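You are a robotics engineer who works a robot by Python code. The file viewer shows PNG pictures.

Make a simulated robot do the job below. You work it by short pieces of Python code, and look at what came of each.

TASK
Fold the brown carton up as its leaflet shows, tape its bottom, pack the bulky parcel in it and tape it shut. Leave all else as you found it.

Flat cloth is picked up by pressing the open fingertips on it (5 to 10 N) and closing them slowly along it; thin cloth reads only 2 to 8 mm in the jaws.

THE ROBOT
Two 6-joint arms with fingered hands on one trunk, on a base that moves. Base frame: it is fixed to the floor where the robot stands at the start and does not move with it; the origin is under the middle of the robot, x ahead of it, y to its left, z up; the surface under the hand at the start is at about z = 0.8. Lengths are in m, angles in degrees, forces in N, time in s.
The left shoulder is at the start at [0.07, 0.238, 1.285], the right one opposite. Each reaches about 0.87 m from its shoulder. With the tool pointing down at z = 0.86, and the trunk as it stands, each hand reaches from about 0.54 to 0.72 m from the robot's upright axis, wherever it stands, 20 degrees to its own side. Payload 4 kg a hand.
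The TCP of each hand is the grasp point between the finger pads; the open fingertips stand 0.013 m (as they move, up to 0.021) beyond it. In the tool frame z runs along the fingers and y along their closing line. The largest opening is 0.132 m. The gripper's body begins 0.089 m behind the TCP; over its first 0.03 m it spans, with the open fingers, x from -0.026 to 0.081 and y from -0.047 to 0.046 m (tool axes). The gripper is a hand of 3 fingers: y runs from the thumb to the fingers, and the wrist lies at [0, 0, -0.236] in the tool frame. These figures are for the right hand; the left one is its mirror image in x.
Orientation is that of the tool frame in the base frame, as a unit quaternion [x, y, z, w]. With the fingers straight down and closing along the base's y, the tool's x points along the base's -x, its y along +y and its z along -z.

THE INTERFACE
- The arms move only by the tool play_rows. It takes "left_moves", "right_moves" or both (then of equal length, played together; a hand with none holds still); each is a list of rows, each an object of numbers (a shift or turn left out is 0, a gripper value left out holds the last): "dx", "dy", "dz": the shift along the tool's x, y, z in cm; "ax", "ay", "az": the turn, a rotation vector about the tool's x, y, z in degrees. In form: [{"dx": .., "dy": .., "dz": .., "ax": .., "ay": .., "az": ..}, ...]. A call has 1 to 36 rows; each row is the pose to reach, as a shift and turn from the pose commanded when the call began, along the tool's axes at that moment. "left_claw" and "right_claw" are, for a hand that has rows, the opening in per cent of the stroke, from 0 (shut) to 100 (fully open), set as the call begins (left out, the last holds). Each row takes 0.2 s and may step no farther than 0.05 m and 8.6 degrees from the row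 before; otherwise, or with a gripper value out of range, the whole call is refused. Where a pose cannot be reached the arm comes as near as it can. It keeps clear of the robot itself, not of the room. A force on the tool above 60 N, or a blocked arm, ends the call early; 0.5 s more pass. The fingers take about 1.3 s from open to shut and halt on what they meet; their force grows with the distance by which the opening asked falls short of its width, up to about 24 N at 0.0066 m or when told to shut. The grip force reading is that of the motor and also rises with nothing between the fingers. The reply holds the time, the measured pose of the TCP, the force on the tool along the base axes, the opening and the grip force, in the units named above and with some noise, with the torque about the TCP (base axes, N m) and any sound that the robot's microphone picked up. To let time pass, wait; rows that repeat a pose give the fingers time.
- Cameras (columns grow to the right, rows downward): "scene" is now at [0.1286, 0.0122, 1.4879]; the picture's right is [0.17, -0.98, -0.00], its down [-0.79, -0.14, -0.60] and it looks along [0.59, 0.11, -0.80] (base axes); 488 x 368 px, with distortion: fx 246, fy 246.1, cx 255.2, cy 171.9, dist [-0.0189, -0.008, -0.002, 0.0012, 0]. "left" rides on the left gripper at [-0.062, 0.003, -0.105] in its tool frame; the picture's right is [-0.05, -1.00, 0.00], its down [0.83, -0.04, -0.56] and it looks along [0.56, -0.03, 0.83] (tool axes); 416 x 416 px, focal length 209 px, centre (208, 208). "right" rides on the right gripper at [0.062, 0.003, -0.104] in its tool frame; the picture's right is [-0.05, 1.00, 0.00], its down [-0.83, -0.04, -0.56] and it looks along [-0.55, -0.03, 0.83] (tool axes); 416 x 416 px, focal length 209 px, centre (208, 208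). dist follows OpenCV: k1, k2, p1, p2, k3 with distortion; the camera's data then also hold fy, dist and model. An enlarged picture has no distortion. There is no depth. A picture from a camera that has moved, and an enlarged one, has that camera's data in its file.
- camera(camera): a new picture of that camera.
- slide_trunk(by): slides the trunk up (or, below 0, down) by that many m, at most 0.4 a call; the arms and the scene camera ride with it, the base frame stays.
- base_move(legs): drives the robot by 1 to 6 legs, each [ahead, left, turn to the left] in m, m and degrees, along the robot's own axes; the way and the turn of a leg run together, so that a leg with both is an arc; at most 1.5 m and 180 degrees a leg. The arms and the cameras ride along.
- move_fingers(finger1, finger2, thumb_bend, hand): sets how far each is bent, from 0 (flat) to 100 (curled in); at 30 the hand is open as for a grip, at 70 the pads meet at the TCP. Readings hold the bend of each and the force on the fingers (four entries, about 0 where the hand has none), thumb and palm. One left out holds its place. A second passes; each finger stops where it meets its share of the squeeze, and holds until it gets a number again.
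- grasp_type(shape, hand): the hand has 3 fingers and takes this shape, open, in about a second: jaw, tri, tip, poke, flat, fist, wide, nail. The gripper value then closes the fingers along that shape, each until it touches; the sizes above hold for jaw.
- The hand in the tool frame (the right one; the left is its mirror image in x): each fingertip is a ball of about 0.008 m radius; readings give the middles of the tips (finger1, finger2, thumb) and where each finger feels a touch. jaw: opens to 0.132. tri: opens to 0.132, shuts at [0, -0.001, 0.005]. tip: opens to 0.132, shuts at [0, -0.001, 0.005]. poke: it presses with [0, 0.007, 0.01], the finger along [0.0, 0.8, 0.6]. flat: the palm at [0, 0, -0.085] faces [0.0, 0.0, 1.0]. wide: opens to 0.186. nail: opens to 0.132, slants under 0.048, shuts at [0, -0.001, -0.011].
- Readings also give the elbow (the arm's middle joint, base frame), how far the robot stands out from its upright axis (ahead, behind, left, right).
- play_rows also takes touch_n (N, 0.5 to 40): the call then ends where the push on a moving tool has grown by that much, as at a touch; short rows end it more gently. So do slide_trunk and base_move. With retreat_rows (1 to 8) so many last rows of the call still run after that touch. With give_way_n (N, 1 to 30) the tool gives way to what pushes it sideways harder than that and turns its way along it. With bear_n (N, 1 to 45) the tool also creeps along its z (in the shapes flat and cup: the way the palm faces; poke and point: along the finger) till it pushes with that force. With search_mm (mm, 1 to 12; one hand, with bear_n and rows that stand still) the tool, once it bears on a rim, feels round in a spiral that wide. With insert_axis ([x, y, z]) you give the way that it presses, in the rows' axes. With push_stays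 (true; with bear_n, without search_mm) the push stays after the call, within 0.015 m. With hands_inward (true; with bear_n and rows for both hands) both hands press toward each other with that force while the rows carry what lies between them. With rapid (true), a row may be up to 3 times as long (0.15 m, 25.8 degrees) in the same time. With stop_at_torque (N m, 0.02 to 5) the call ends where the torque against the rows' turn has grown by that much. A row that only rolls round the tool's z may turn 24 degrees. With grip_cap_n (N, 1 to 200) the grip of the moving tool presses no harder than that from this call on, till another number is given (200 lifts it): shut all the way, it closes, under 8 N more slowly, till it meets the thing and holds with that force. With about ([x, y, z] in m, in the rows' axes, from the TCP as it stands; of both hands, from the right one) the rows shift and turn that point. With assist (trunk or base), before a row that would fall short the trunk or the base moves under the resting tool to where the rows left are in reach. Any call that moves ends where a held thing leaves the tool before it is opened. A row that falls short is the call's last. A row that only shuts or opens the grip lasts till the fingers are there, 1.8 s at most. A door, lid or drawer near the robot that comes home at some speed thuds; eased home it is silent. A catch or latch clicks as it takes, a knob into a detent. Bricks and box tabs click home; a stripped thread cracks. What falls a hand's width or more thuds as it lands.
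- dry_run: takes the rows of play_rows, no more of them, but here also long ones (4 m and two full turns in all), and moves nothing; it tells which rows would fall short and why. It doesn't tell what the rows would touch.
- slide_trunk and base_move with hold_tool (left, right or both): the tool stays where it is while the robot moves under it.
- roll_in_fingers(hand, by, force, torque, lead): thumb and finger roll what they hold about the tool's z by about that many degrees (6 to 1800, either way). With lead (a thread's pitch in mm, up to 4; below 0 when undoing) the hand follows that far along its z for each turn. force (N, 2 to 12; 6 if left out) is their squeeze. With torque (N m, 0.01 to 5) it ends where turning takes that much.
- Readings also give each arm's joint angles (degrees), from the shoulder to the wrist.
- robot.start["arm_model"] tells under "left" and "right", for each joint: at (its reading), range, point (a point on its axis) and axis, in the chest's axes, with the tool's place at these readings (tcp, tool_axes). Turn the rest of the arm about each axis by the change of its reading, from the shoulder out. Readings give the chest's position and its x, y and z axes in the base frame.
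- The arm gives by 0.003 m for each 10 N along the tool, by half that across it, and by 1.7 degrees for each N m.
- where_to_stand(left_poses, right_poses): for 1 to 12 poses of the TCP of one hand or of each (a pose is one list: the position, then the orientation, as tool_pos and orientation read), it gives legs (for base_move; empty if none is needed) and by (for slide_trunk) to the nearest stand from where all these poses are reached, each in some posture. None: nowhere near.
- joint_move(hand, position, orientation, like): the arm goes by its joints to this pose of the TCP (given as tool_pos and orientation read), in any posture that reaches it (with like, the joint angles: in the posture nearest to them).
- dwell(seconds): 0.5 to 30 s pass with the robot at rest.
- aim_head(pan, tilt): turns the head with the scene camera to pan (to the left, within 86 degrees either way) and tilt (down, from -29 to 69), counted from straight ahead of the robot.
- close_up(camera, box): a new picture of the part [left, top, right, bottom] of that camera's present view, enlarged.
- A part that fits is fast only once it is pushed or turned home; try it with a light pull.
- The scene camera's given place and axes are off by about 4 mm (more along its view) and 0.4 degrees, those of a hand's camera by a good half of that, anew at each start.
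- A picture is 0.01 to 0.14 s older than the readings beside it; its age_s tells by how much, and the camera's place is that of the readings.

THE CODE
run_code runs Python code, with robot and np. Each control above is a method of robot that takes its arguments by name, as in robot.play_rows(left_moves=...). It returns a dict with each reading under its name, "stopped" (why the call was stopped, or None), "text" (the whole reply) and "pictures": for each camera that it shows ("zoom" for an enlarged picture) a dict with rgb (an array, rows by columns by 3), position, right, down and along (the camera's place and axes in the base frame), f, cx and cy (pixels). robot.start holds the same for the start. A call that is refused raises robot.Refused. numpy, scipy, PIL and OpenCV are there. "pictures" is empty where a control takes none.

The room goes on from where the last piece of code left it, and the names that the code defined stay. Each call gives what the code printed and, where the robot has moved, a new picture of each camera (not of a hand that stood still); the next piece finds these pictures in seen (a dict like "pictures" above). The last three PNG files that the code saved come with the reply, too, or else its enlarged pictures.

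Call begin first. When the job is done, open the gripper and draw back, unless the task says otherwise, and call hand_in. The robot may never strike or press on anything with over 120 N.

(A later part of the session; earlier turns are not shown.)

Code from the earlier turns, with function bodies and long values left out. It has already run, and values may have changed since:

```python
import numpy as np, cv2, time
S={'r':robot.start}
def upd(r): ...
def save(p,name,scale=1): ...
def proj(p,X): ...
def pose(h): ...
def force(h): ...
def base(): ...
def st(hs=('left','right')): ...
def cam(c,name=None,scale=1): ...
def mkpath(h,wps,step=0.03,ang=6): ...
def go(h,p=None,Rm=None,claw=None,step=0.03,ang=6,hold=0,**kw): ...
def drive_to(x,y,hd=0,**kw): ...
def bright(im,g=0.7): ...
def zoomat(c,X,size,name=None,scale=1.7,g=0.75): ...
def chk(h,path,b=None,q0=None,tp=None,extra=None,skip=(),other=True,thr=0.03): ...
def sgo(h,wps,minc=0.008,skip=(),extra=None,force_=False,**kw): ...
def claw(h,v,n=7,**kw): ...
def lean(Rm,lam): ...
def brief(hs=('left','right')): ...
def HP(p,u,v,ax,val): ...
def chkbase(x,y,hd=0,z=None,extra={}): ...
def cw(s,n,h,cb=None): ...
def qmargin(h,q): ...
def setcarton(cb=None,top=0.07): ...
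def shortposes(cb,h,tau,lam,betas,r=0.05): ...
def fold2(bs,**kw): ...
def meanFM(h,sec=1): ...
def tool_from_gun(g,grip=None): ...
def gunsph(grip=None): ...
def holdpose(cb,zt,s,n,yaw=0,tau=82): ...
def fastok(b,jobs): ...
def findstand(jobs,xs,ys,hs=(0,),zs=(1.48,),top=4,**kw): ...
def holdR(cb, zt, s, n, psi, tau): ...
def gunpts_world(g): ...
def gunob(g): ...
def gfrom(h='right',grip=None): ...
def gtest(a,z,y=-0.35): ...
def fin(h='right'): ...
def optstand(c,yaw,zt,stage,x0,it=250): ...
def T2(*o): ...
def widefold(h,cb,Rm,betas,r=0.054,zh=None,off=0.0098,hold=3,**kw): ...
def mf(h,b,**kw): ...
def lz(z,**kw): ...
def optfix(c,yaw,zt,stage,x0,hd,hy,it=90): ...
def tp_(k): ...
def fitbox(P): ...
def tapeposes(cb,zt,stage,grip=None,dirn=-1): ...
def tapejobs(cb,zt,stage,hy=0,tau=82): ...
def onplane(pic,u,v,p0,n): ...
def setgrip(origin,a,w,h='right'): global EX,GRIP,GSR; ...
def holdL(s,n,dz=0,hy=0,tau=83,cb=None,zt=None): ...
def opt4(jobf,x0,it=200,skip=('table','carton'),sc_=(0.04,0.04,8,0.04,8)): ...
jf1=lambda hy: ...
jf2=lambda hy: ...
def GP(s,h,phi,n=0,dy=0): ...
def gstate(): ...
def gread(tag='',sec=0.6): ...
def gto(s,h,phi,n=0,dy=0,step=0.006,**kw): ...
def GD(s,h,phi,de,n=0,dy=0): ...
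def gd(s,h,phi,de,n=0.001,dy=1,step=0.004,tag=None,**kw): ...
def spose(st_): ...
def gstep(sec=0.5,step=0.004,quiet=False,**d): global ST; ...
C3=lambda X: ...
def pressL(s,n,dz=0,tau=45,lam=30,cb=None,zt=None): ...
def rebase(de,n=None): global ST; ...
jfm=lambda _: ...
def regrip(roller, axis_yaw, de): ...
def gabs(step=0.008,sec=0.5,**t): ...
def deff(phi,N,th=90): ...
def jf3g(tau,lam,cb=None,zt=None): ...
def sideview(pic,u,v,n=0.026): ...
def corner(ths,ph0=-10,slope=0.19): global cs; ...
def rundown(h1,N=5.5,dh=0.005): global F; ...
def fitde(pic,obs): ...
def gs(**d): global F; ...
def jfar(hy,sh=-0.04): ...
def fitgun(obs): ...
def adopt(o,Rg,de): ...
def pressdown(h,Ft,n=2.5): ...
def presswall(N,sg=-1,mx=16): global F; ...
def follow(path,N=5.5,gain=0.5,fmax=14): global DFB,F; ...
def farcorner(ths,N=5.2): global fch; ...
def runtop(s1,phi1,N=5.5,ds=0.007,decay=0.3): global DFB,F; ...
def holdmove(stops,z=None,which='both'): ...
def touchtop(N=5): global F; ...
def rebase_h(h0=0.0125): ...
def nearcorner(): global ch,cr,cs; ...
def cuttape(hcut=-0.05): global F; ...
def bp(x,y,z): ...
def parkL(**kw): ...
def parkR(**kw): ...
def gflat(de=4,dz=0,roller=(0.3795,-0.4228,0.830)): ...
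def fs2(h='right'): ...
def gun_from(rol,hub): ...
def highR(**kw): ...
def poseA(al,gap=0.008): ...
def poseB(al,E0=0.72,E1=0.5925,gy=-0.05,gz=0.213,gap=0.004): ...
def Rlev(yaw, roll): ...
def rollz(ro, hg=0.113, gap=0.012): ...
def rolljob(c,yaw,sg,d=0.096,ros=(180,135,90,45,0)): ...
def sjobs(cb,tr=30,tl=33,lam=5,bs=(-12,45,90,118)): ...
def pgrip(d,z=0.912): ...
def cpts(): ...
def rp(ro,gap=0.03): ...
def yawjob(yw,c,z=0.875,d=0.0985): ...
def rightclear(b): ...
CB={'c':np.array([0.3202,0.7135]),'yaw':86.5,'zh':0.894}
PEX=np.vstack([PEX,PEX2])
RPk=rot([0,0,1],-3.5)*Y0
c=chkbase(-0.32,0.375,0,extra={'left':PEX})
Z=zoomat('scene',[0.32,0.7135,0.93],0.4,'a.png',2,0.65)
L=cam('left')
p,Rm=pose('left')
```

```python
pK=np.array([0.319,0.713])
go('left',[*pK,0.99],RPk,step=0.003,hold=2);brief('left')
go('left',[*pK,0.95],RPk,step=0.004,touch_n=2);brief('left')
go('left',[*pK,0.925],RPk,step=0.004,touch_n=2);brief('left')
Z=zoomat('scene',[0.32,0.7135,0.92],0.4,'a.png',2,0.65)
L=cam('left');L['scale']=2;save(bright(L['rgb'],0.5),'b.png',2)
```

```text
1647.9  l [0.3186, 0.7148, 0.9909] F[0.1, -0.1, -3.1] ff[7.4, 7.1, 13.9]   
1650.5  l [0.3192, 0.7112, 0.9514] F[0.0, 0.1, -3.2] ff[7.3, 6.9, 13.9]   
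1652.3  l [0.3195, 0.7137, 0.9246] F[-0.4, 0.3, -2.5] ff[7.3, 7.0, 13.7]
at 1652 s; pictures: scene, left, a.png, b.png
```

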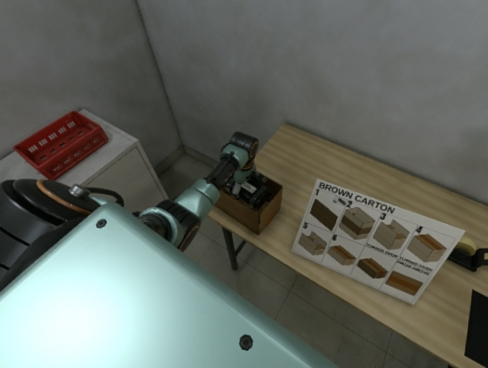

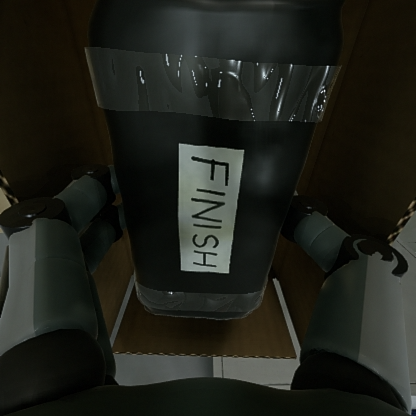

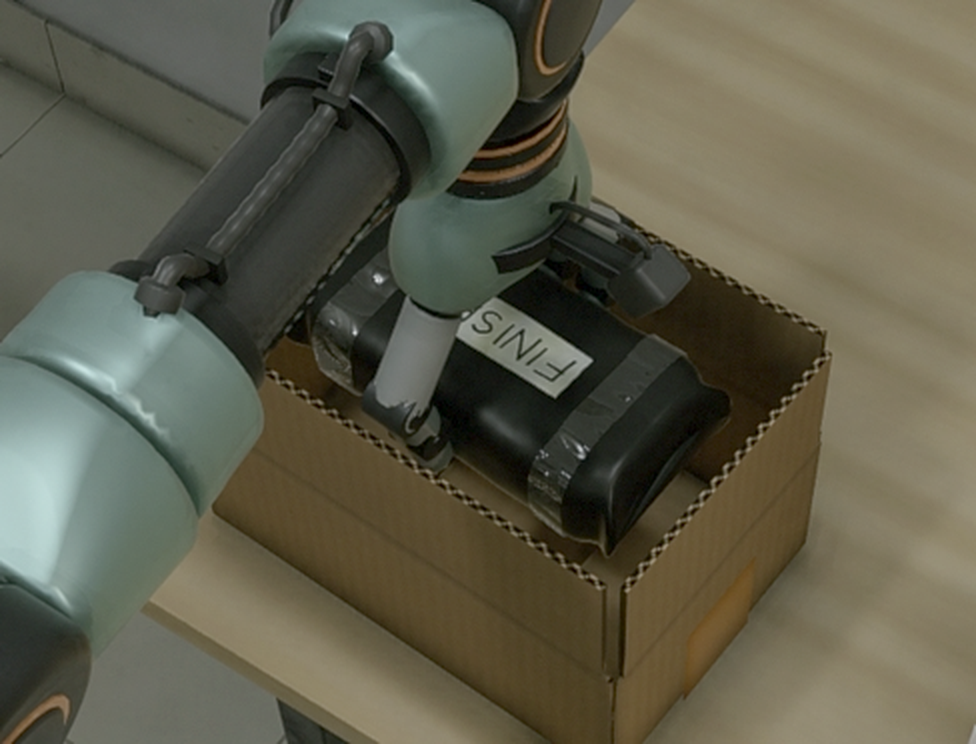

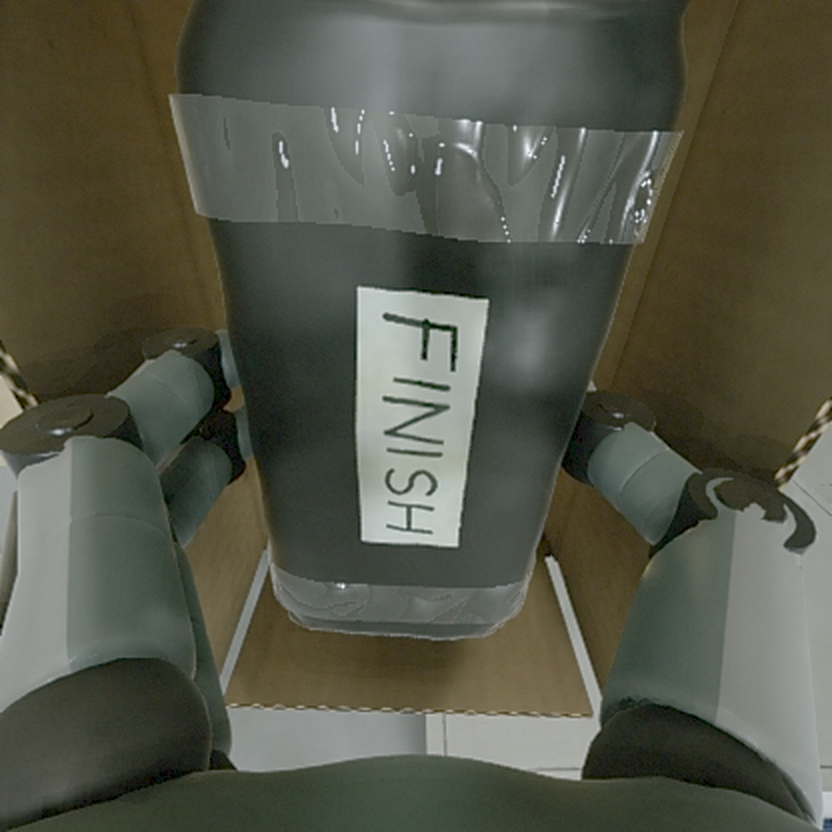

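```python
p,Rm=pose('left')
for u,v in ((8,375),(805,445),(228,706),(590,714)): print(Rm.inv().apply(HP(L,u,v,2,0.964)-p).round(4))
go('left',[*pK,0.895],RPk,step=0.003,touch_n=2);brief('left')
if not S['r']['stopped']:
    go('left',[*pK,0.845],RPk,step=0.004,touch_n=2);brief('left')
if not S['r']['stopped']:
    go('left',[*pK,0.820],RPk,step=0.0015,touch_n=2.5);brief('left')
print(meanFM('left',0.6));fin('left')
Z=zoomat('scene',[0.32,0.7135,0.92],0.4,'a.png',2,0.65)
```

```text
[-0.0242  0.0719 -0.0393]
[-0.0166 -0.0752 -0.0395]
[ 0.1043  0.0591 -0.0392]
[ 0.104  -0.0674 -0.0394]
1654.6  l [0.3169, 0.7133, 0.8945] F[1.0, -0.2, -2.3] ff[7.3, 6.9, 14.2]   
1657.6  l [0.3189, 0.7134, 0.8466] F[-0.1, 1.2, -2.7] ff[7.3, 6.9, 13.7]   
1661.1  l [0.3226, 0.7134, 0.8255] F[0.5, -0.3, -1.6] ff[7.4, 6.9, 13.9]  stopped in row 15 (left hand): the force on the tool changed by as muc 
(array([ 0.03,  0.03, -1.89]), array([ 0.01 , -0.026, -0.01 ]))
    [7.3, 6.7, 0.0, 0.0, 13.8, 0.1] [[-0.0122, 0.0441, 0.0057], [0.0123, 0.0447, 0.0053], [0.0006, -0.0432, 0.0037]] [[-0.0103, 0.0391, 0.0024], [0.0124, 0.0388, 0.0034], [-0.0001, -0.0408, -0.0055]]
at 1662 s; pictures: scene, left, a.png
```

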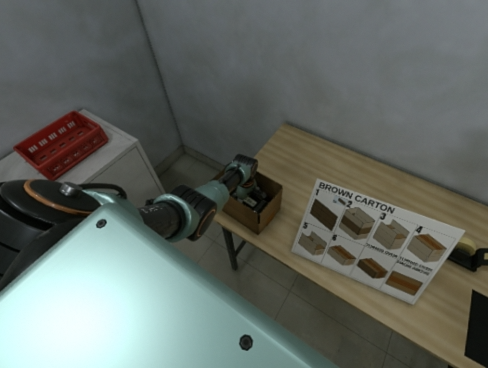

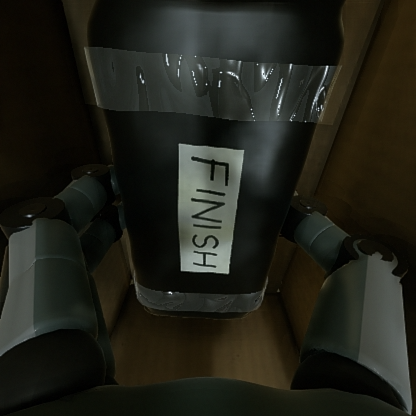

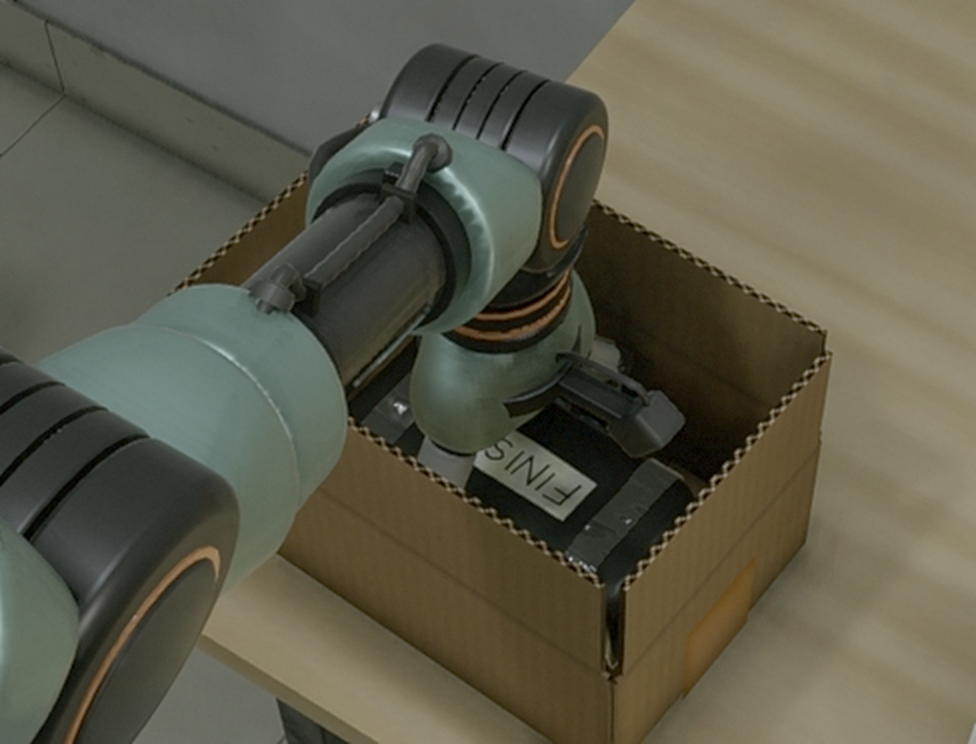

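```python
go('left',[0.3198,0.7133,0.8252],RPk,step=0.001,hold=1);brief('left')
claw('left',63,5,grip_cap_n=6);brief('left');fin('left');print(S['r']['left_finger_gap'])
print(meanFM('left',0.6))
go('left',[0.3195,0.7133,0.85],RPk,step=0.002,touch_n=2);brief('left');fin('left')
L=cam('left');L['scale']=2;save(bright(L['rgb'],0.5),'b.png',2)
```

```text
1662.6  l [0.3172, 0.7125, 0.8264] F[0.2, -0.3, -2.2] ff[7.3, 7.0, 14.2]   
1664.5  l [0.3173, 0.7122, 0.826] F[1.1, -0.4, -0.2] ff[0.1, 2.4, 3.3]   
    [0.1, 2.4, 0.1, 0.1, 3.3, 0.0] [[-0.0119, 0.0491, 0.005], [0.0117, 0.0485, 0.0052], [0.0001, -0.0511, 0.0044]] [None, [0.0122, 0.0673, -0.0484], [0.0, -0.0725, -0.0497]]
0.0832
(array([ 0.83, -0.35, -0.51]), array([0.044, 0.025, 0.01 ]))
1666.1  l [0.3179, 0.7112, 0.8278] F[0.1, 0.9, 2.4] ff[0.0, 4.3, 4.7]  stopped in row 2 (left hand): the force on the tool changed by as much 
    [0.0, 4.3, 0.0, 0.0, 4.7, 0.0] [[-0.0119, 0.0491, 0.005], [0.0114, 0.0503, 0.0056], [0.0001, -0.0511, 0.0044]] [None, [0.0116, 0.0686, -0.0495], [-0.0004, -0.0713, -0.0497]]
at 1666 s; pictures: scene, left, b.png
```

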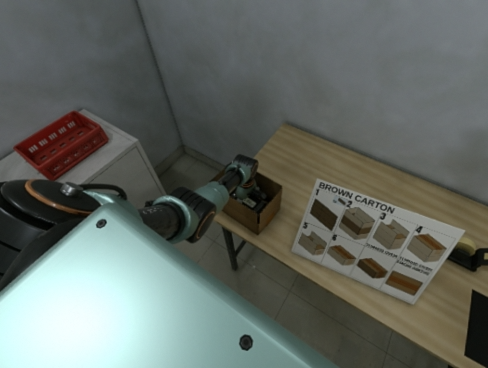

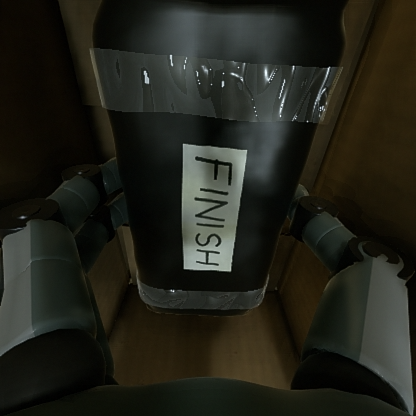

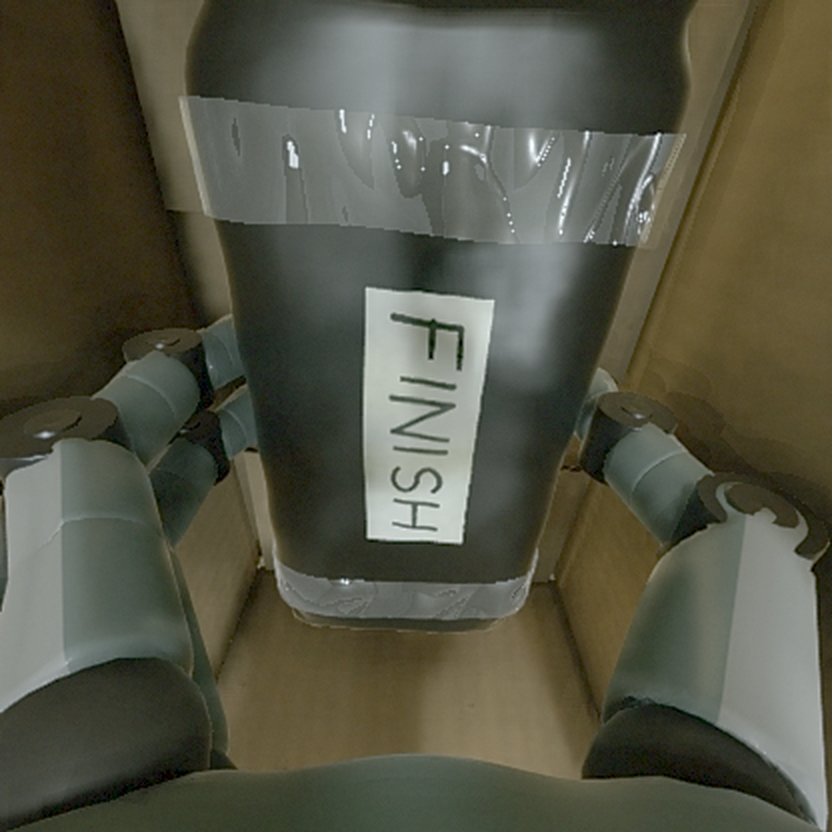

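```python
claw('left',60.4,5,grip_cap_n=3);brief('left');fin('left');print(S['r']['left_finger_gap'])
print(meanFM('left',0.6))
for z in (0.834,0.842,0.852):
    go('left',[0.319,0.7125,z],RPk,step=0.002,hold=1);brief('left');fin('left')
    if force('left')[2]<-2.5: break
L=cam('left');L['scale']=2;save(bright(L['rgb'],0.5),'b.png',2)
```

```text
1667.1  l [0.3185, 0.7126, 0.8254] F[0.6, 0.5, -0.8] ff[0.1, 0.0, 0.0]  stopped in row 3 (left hand): the held thing left the tool; the comman ['stopped in row 3 (left hand): the held thing left the tool; the commanded pose is now the measured one']
    [0.1, 0.0, 0.1, 0.0, 0.0, 0.0] [[-0.0123, 0.0478, 0.0057], [0.0118, 0.0488, 0.0047], [-0.0001, -0.0491, 0.0041]] None
0.0799
(array([0.42, 0.1 , 0.18]), array([0.058, 0.007, 0.02 ]))
1669.0  l [0.3172, 0.7113, 0.8341] F[0.3, -0.0, -0.9] ff[0.1, 0.1, 1.2]   
    [0.1, 0.1, 0.0, 0.0, 1.2, 0.0] [[-0.0123, 0.0478, 0.0057], [0.0118, 0.0488, 0.0047], [-0.0001, -0.0491, 0.0041]] [None, None, [0.0003, -0.0707, -0.0498]]
1670.4  l [0.3204, 0.7146, 0.8416] F[-1.3, -1.4, -0.9] ff[0.3, 0.8, 0.0]   
    [0.3, 0.8, 0.0, 0.0, 0.0, 0.0] [[-0.0123, 0.0478, 0.0057], [0.0121, 0.0473, 0.0044], [-0.0001, -0.0491, 0.0041]] [None, [0.0122, 0.0687, -0.048], None]
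1672.0  l [0.3181, 0.7107, 0.8532] F[0.3, -0.0, -0.1] ff[0.1, 0.0, 0.7]   
    [0.1, 0.0, 0.0, 0.0, 0.7, 0.1] [[-0.0123, 0.0478, 0.0057], [0.0119, 0.0484, 0.0045], [-0.0001, -0.0491, 0.0041]] [None, None, [-0.0004, -0.0716, -0.0487]]
at 1672 s; pictures: scene, left, b.png
```

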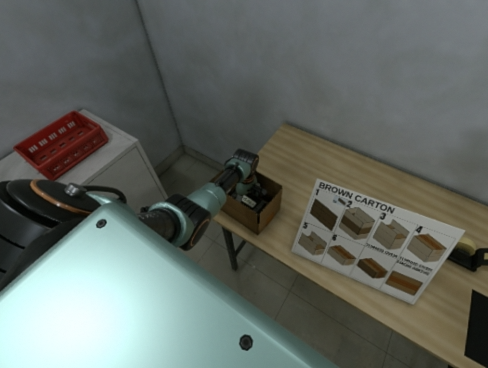

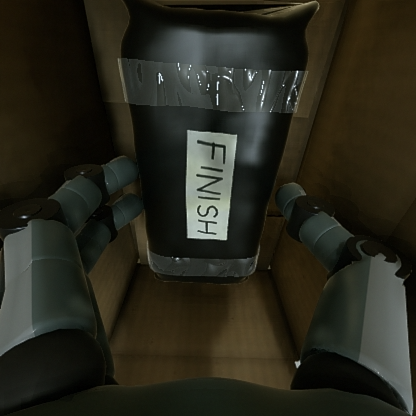

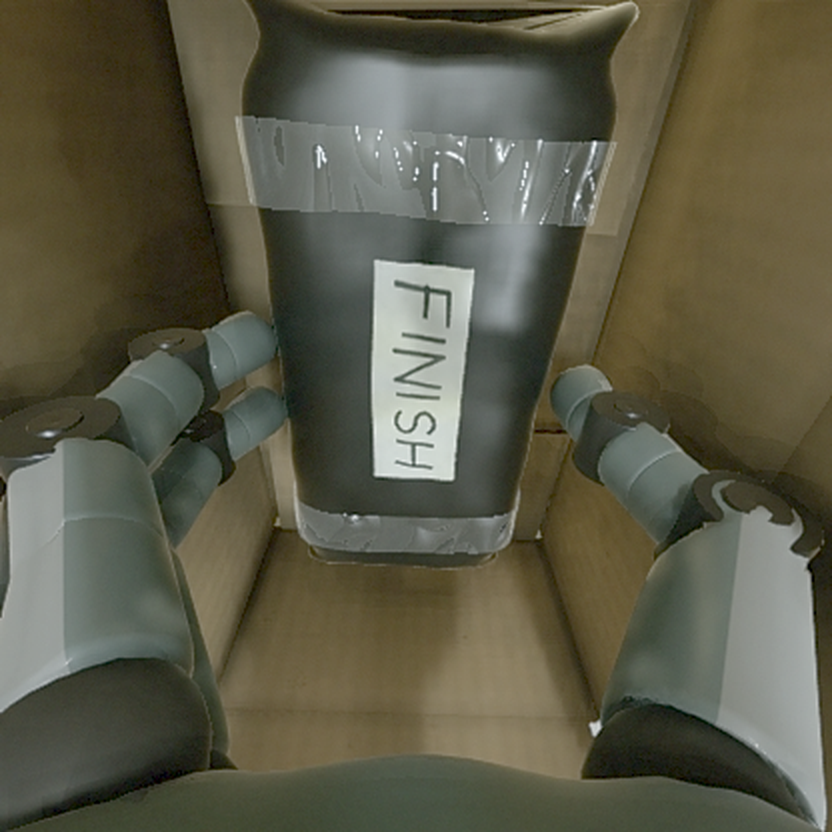

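```python
go('left',[0.3195,0.7125,0.878],RPk,step=0.003,hold=1);brief('left')
claw('left',30,4,grip_cap_n=200);brief('left')
go('left',[0.32,0.7125,1.02],RPk,step=0.012,hold=1);brief('left')
claw('left',100,6)
L=cam('left');L['scale']=2;save(bright(L['rgb'],0.6),'b.png',2)
Z=zoomat('scene',[0.32,0.7135,0.90],0.4,'a.png',2,0.65)
```

```text
1674.4  l [0.3191, 0.7136, 0.8778] F[-0.5, 0.0, -0.3] ff[0.0, 0.1, 0.0]   
1675.7  l [0.3193, 0.7133, 0.8777] F[-0.7, -0.2, 0.1] ff[0.0, 0.0, 0.0]   
1678.7  l [0.3192, 0.7125, 1.021] F[-0.0, 0.2, -0.2] ff[0.0, 0.0, 0.0]
at 1681 s; pictures: scene, left, b.png, a.png
```

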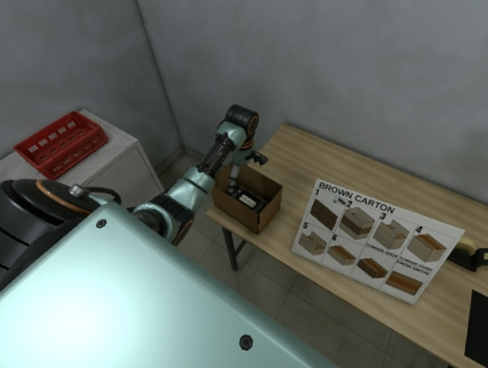

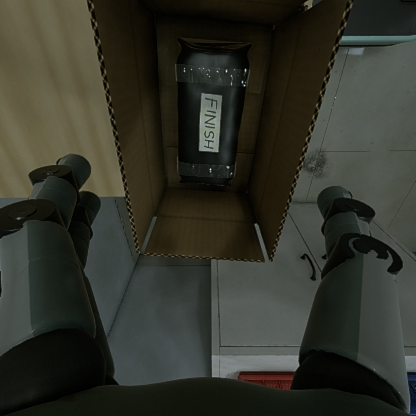

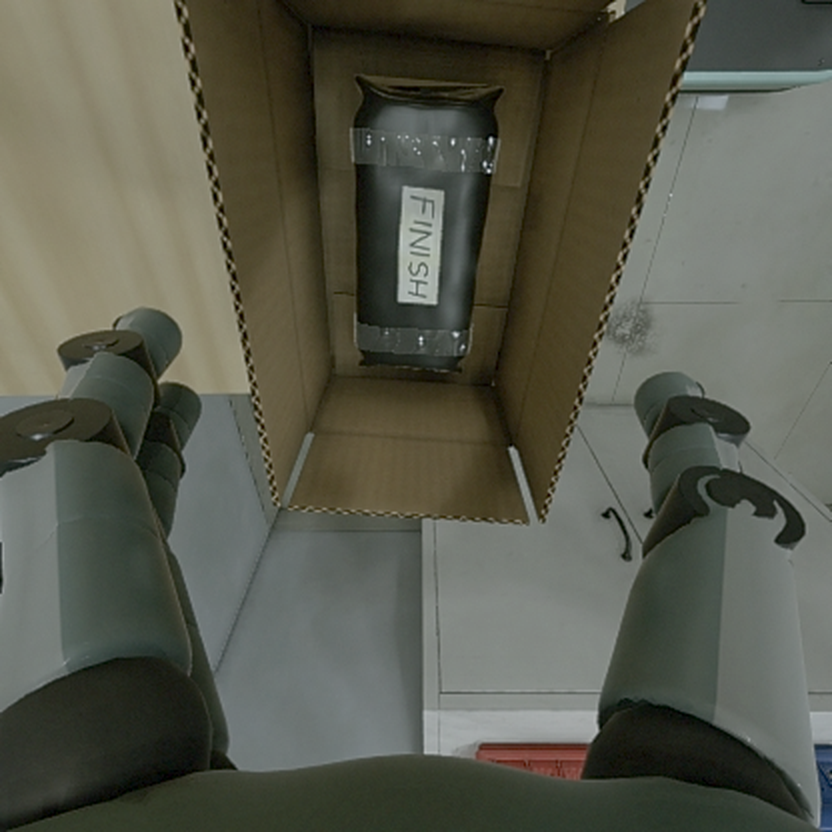

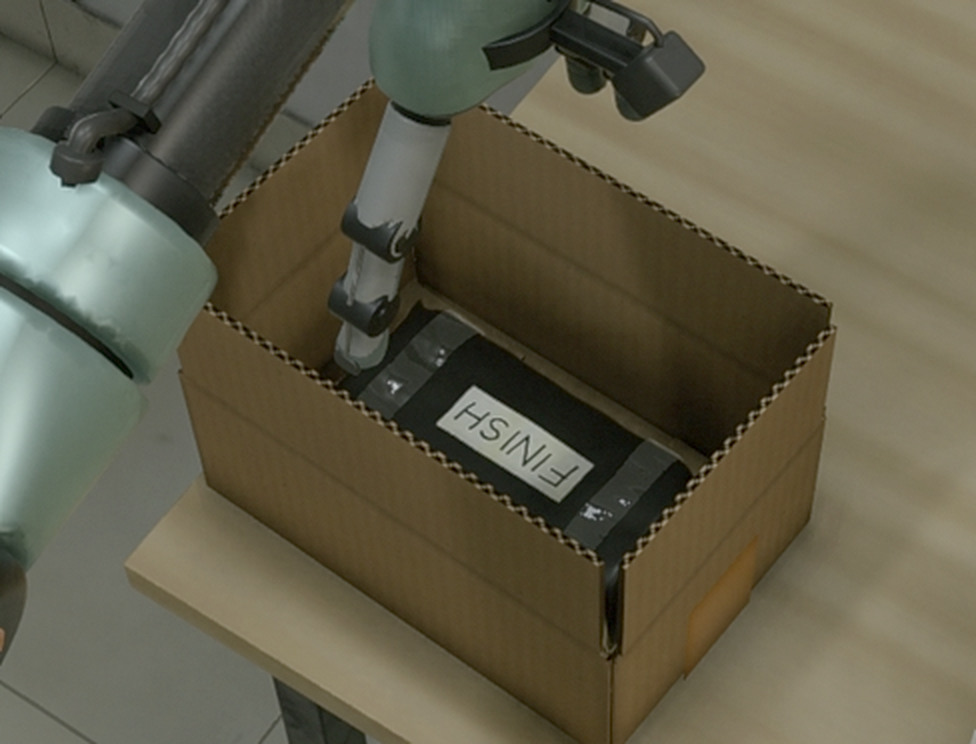

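```python
sgo('left',[([0.35,0.70,1.10],lean(RPk,20))],claw=0,step=0.02);parkL()
out=findstand(sjobs(CB),(-0.32,-0.29,-0.26),(0.72,0.745,0.77),(-3.5,),(1.38,1.41,1.44),top=4,skip=('table','carton'))
b=out[0][1]
for h,ps,q0,tp,ex in sjobs(CB): print('  ',h,chk(h,ps,b,q0,tp,skip=('carton',),thr=0.08))
print(chkbase(-0.30,0.745,-3.5,1.476))
```

```text
13.1 [-0.29, 0.77, -3.5, 1.41] [[[37, 5, 0, 53, 34, -87, -5], [40, -4, 0, 39, 28, -74, -6]], [[37, 2, 0, 52, 34, -86, -4], [42, -7, 0, 34, 29, -71, -6]]]
13.0 [-0.29, 0.745, -3.5, 1.41] [[[36, 2, 0, 54, 32, -87, -3], [40, -6, 0, 38, 26, -73, -4]], [[37, 4, 0, 52, 37, -87, -5], [40, -4, 0, 37, 31, -73, -7]]]
12.0 [-0.29, 0.745, -3.5, 1.38] [[[36, 2, 0, 60, 32, -92, 0], [38, -7, 0, 48, 25, -80, -1]], [[36, 4, 0, 58, 37, -91, -2], [38, -4, 0, 47, 30, -80, -3]]]
11.9 [-0.29, 0.77, -3.5, 1.38] [[[37, 5, 0, 59, 34, -92, -2], [38, -4, 0, 48, 27, -81, -2]], [[37, 2, 0, 58, 34, -91, -1], [39, -7, 0, 45, 28, -78, -2]]]
   right {'err': np.float64(0.0001), 'marg': np.float64(19.1), 'q': [40.0, -4.0, 0.0, 39.0, 28.0, -74.0, -6.0], 'near': {'leaflet': 0.034, 'table': 0.074}}
   left {'err': np.float64(0.0001), 'marg': np.float64(16.4), 'q': [42.0, -7.0, 0.0, 34.0, 29.0, -71.0, -6.0], 'near': {'table': 0.074}}
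{}
at 1685 s; pictures: scene, left
```

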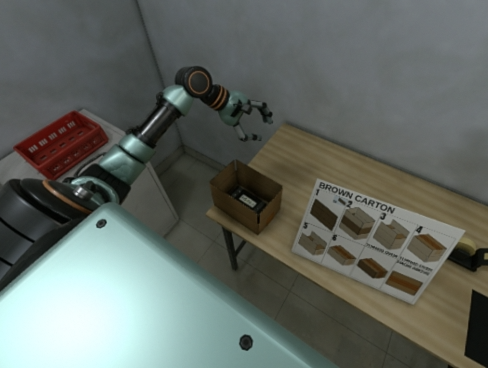

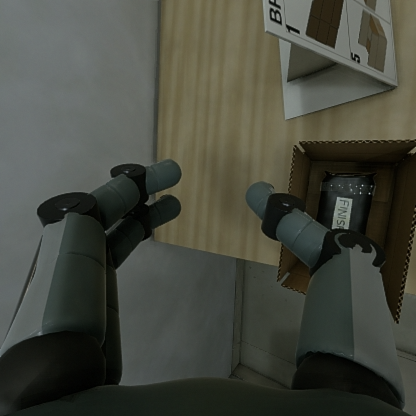

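```python
drive_to(-0.29,0.755,-3.5);st()
upd(robot.slide_trunk(by=1.41-S['r']['chest position'][2]))
upd(robot.play_rows(left_moves=[{}]*6,right_moves=[{}]*6,left_claw=3,right_claw=3));fin('left');fin('right')
upd(robot.aim_head(pan=0,tilt=50))
Z=zoomat('scene',[0.32,0.7135,0.90],0.4,'a.png',2,0.65)
for s,n in ((-1,1),(-1,-1),(1,-1),(1,1)):
    print(s,n,(proj(Z,cw(s*0.1065,n*0.072,0.07))*2).round())
```

```text
t 1689.0 stopped None base [-0.29, 0.757, -3.2] chest z 1.4762
  left [0.3079, 1.0425, 1.2002] x [0.34, 0.84, -0.41] y [0.81, -0.04, 0.58] z [0.47, -0.53, -0.7] F [-0.2, -0.1, -0.1] M [0.01, -0.0, -0.02] gap 0.0 gf 24.4 ff [0.0, 0.0, 0.0, 0.0, 0.1, 0.0] J [15.9, 43.5, 0.0, 100.5, 72.6, -76.0, 0.4]
  right [0.3065, 0.3846, 1.3919] x [-0.39, 0.89, 0.23] y [0.47, -0.03, 0.88] z [0.79, 0.46, -0.4] F [0.1, 0.4, -0.3] M [-0.03, -0.01, -0.02] gap 0.0386 gf 0.1 ff [0.0, 0.1, 0.0, 0.0, 0.0, 0.0] J [22.7, 59.3, 0.0, 107.7, 84.3, -56.5, -1.3]
    [0.1, 0.0, 0.1, 0.0, 0.1, 0.1] [[-0.0113, 0.0102, 0.0049], [0.0124, 0.0084, 0.0051], [-0.0002, -0.0117, 0.0042]] None
    [0.0, 0.0, 0.0, 0.1, 0.0, 0.0] [[0.0125, 0.0099, 0.0051], [-0.0116, 0.0103, 0.0043], [-0.0005, -0.0113, 0.0044]] None
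-1 1 [[789. 444.]]
-1 -1 [[755. 139.]]
1 -1 [[230. 138.]]
1 1 [[200. 442.]]
at 1695 s; pictures: scene, right, left, a.png
```

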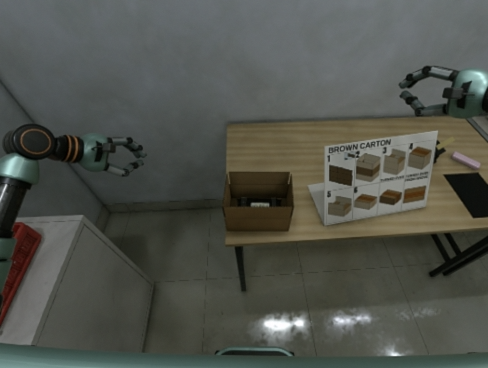

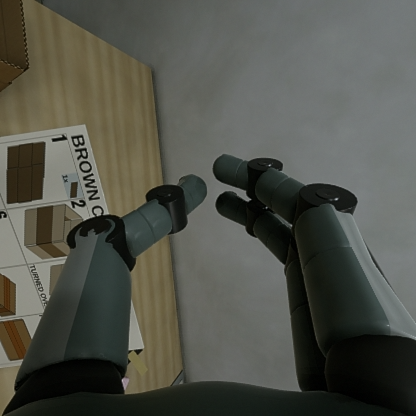

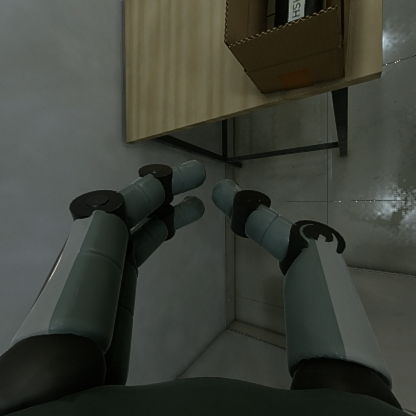

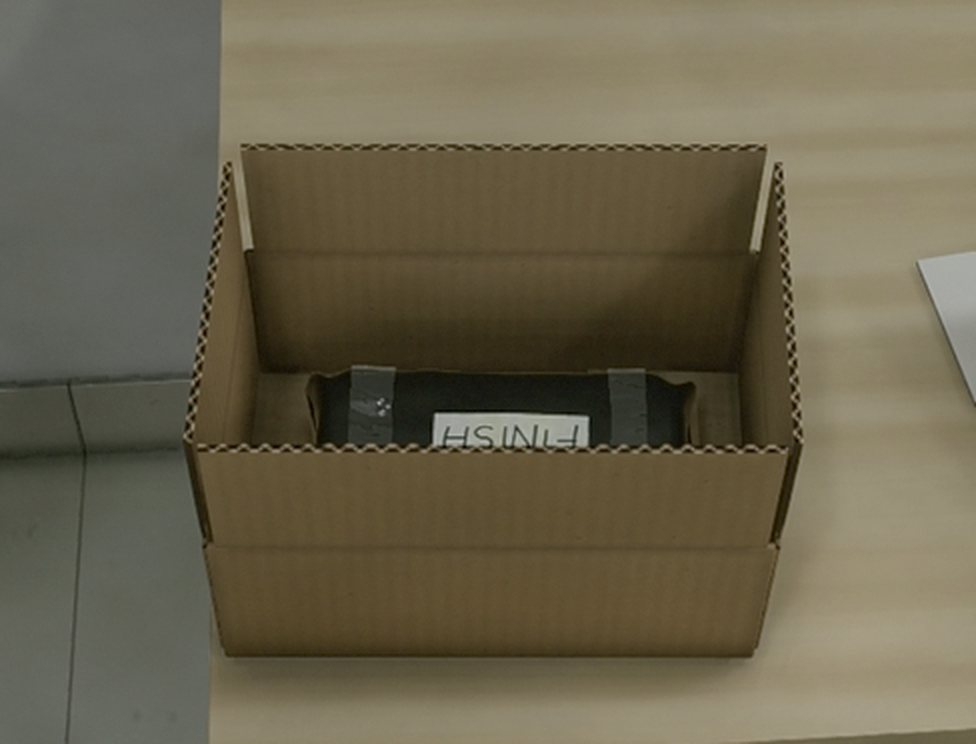

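```python
P=[HP(Z,u,v,2,0.964) for u,v in ((787,449),(766,146),(242,146),(197,447))];print(np.array(P))
c,yw=fitbox(P)
print([HP(Z,u,v,2,0.964)[:2].tolist() for u,v in ((800,442),(778,162),(229,162),(188,441))])
CB={'c':np.array(c),'yaw':86.0,'zh':0.894};setcarton(CB,0.07)
SP={h:(lambda bs,h=h,ta=ta,r=0.05: shortposes(CB,h,ta,5,bs,r)) for h,ta in (('right',30),('left',33))}
pr,Rr=SP['right']([-14])[0];pl,Rl_=SP['left']([-14])[0];print(pr,pl)
sgo('left',[(pl+[0.03,0.05,0.09],lean(Rl_,10)),(pl+[0,0.008,0.0],Rl_)],hold=1,minc=0.004);brief('left')
wr=[(pr+[0.04,0.03,0.20],lean(Rr,25)),(pr+[0.01,0.01,0.10],lean(Rr,8)),(pr+[0,-0.003,0.04],Rr),(pr+[0,-0.003,0],Rr)]
print(chk('right',mkpath('right',wr,0.02,8),thr=0.06))
```

```text
[[0.2397 0.6126 0.964 ]
 [0.3816 0.599  0.964 ]
 [0.394  0.8105 0.964 ]
 [0.2529 0.8252 0.964 ]]
centre [0.317  0.7118] long (np.float64(86.5), np.float64(0.2124)) wide (np.float64(174.3), np.float64(0.1422))
[[0.2423, 0.6074], [0.373, 0.5955], [0.3859, 0.8156], [0.2556, 0.8286]]
[0.31039469 0.56647507 0.9413591 ] [0.33067331 0.8564729  0.94141561]
near {'carton': 0.021}
1697.6  l [0.3297, 0.8631, 0.9391] F[-0.2, -0.2, 0.6] ff[0.1, 0.0, 0.0]   
{'err': np.float64(0.0), 'marg': np.float64(19.0), 'q': [35.0, 5.0, 0.0, 57.0, 34.0, -88.0, -3.0], 'near': {'leaflet': 0.032, 'carton': 0.015}}
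at 1698 s; pictures: scene, left
```

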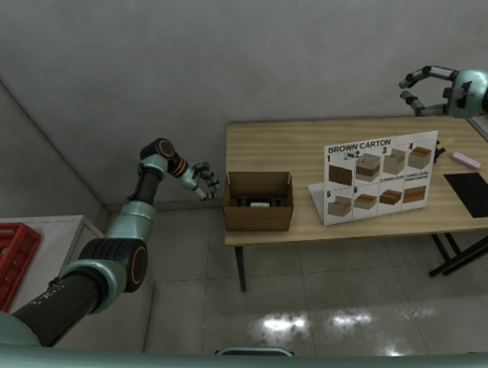

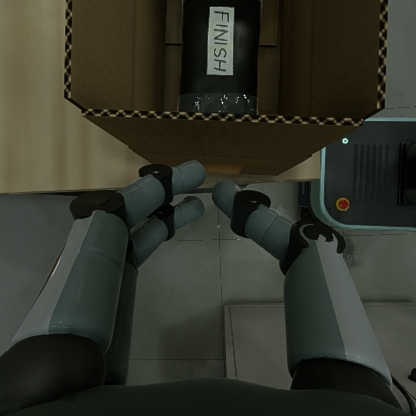

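```python
sgo('right',wr,hold=1,minc=0.004,step=0.02);brief()
fold2([-14,-10,-6,-3,0],touch_n=3)
fold2([3,6,9,12,16,20,24,28,32],touch_n=6)
Z=zoomat('scene',[0.32,0.7135,0.92],0.45,'a.png',2,0.65)
```

```text
near {'carton': 0.015}
1703.6  l [0.3292, 0.8636, 0.9404] F[-1.3, 0.3, 0.1] ff[0.0, 0.0, 0.1] | r [0.3085, 0.5629, 0.9432] F[0.1, 0.3, -0.3] ff[0.0, 0.0, 0.1]   
0 1705.8  l [0.3299, 0.8429, 0.9491] F[0.8, 1.0, -0.5] ff[1.2, 0.1, 0.0] | r [0.3139, 0.5798, 0.9467] F[0.2, -1.0, -0.4] ff[0.7, 0.0, 0.0]   
32 1708.2  l [0.3273, 0.812, 0.9478] F[0.6, 3.4, 1.0] ff[3.3, 0.0, 0.0] | r [0.3116, 0.6109, 0.9489] F[0.5, -3.9, 0.4] ff[3.7, 0.0, 0.0]
at 1708 s; pictures: scene, right, left, a.png
```

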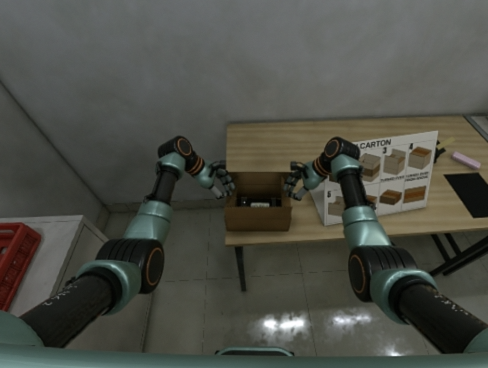

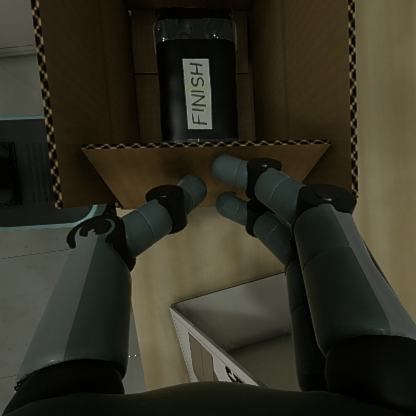

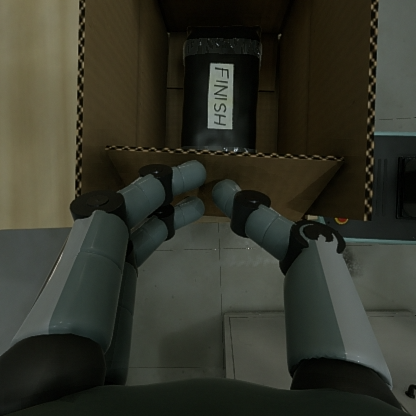

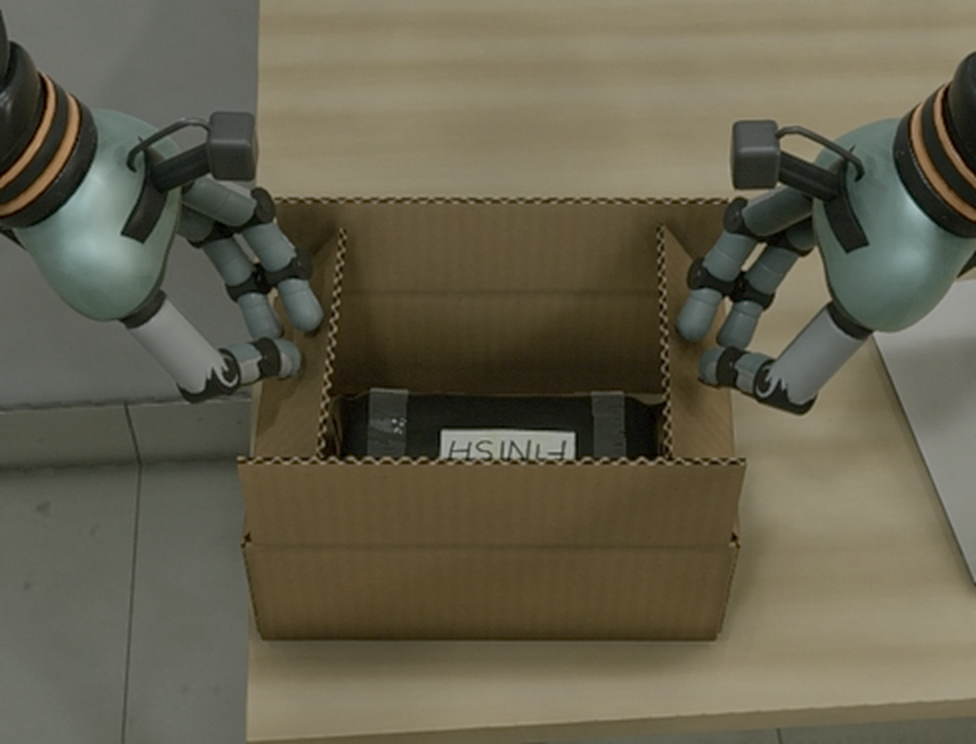

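```python
fold2(range(36,92,4),touch_n=8)
fold2(range(92,113,3),touch_n=8)
Z=zoomat('scene',[0.32,0.7135,0.92],0.45,'a.png',2,0.65)
```

```text
88 1711.6  l [0.3268, 0.7749, 0.9156] F[-0.4, 1.7, 4.6] ff[0.1, 3.9, 0.1] | r [0.318, 0.6506, 0.9153] F[0.4, -1.8, 3.4] ff[0.1, 3.9, 0.1]   
110 1713.5  l [0.323, 0.7704, 0.8986] F[0.1, 0.6, 4.3] ff[0.0, 3.1, 0.1] | r [0.3168, 0.6509, 0.8989] F[0.9, 0.1, 3.6] ff[0.0, 3.6, 0.0]
at 1714 s; pictures: scene, right, left, a.png
```

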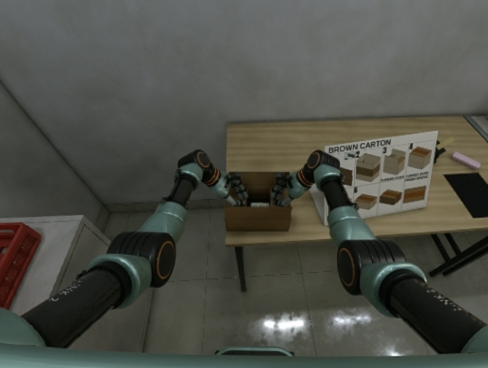

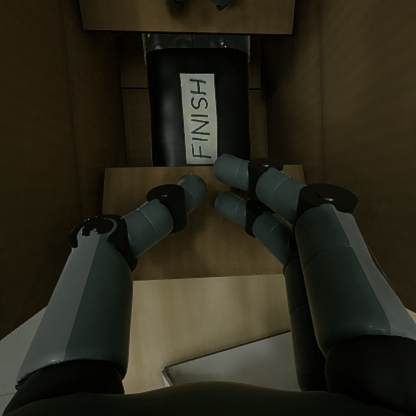

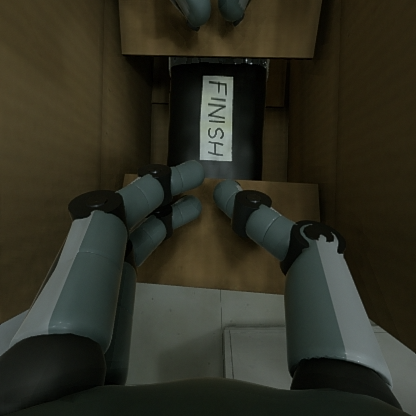

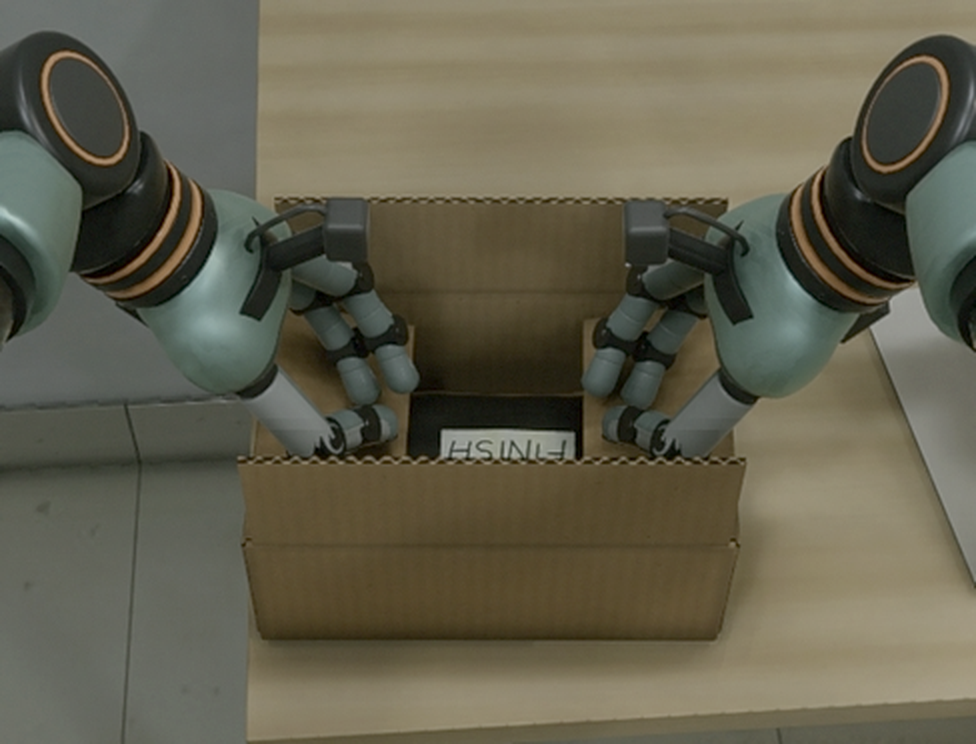

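```python
fold2([112,114,116,118,120,121.5,123,124.5],touch_n=3)
upd(robot.dwell(seconds=4));brief()
fold2([120,112,104,96,88,80,72,66],)
Z=zoomat('scene',[0.32,0.7135,0.92],0.45,'a.png',2,0.65)
```

```text
124.5 1716.1  l [0.3264, 0.7701, 0.8879] F[-0.8, -1.1, 1.9] ff[0.0, 2.4, 0.0] | r [0.3176, 0.6537, 0.8883] F[0.2, -0.4, 2.3] ff[0.0, 2.4, 0.1]  stopped in row 8 (right hand): the force on the tool changed by as muc 
1720.1  l [0.3247, 0.7723, 0.8879] F[0.3, -0.8, 1.9] ff[0.1, 1.9, 0.1] | r [0.3165, 0.6525, 0.8882] F[0.9, 2.3, 2.3] ff[0.0, 3.5, 0.0]   
66 1722.2  l [0.325, 0.7837, 0.9271] F[0.1, -0.2, -0.2] ff[0.0, 0.0, 0.0] | r [0.3164, 0.6388, 0.9264] F[0.2, 0.1, 0.2] ff[0.0, 0.0, 0.0]
at 1722 s; pictures: scene, right, left, a.png
```

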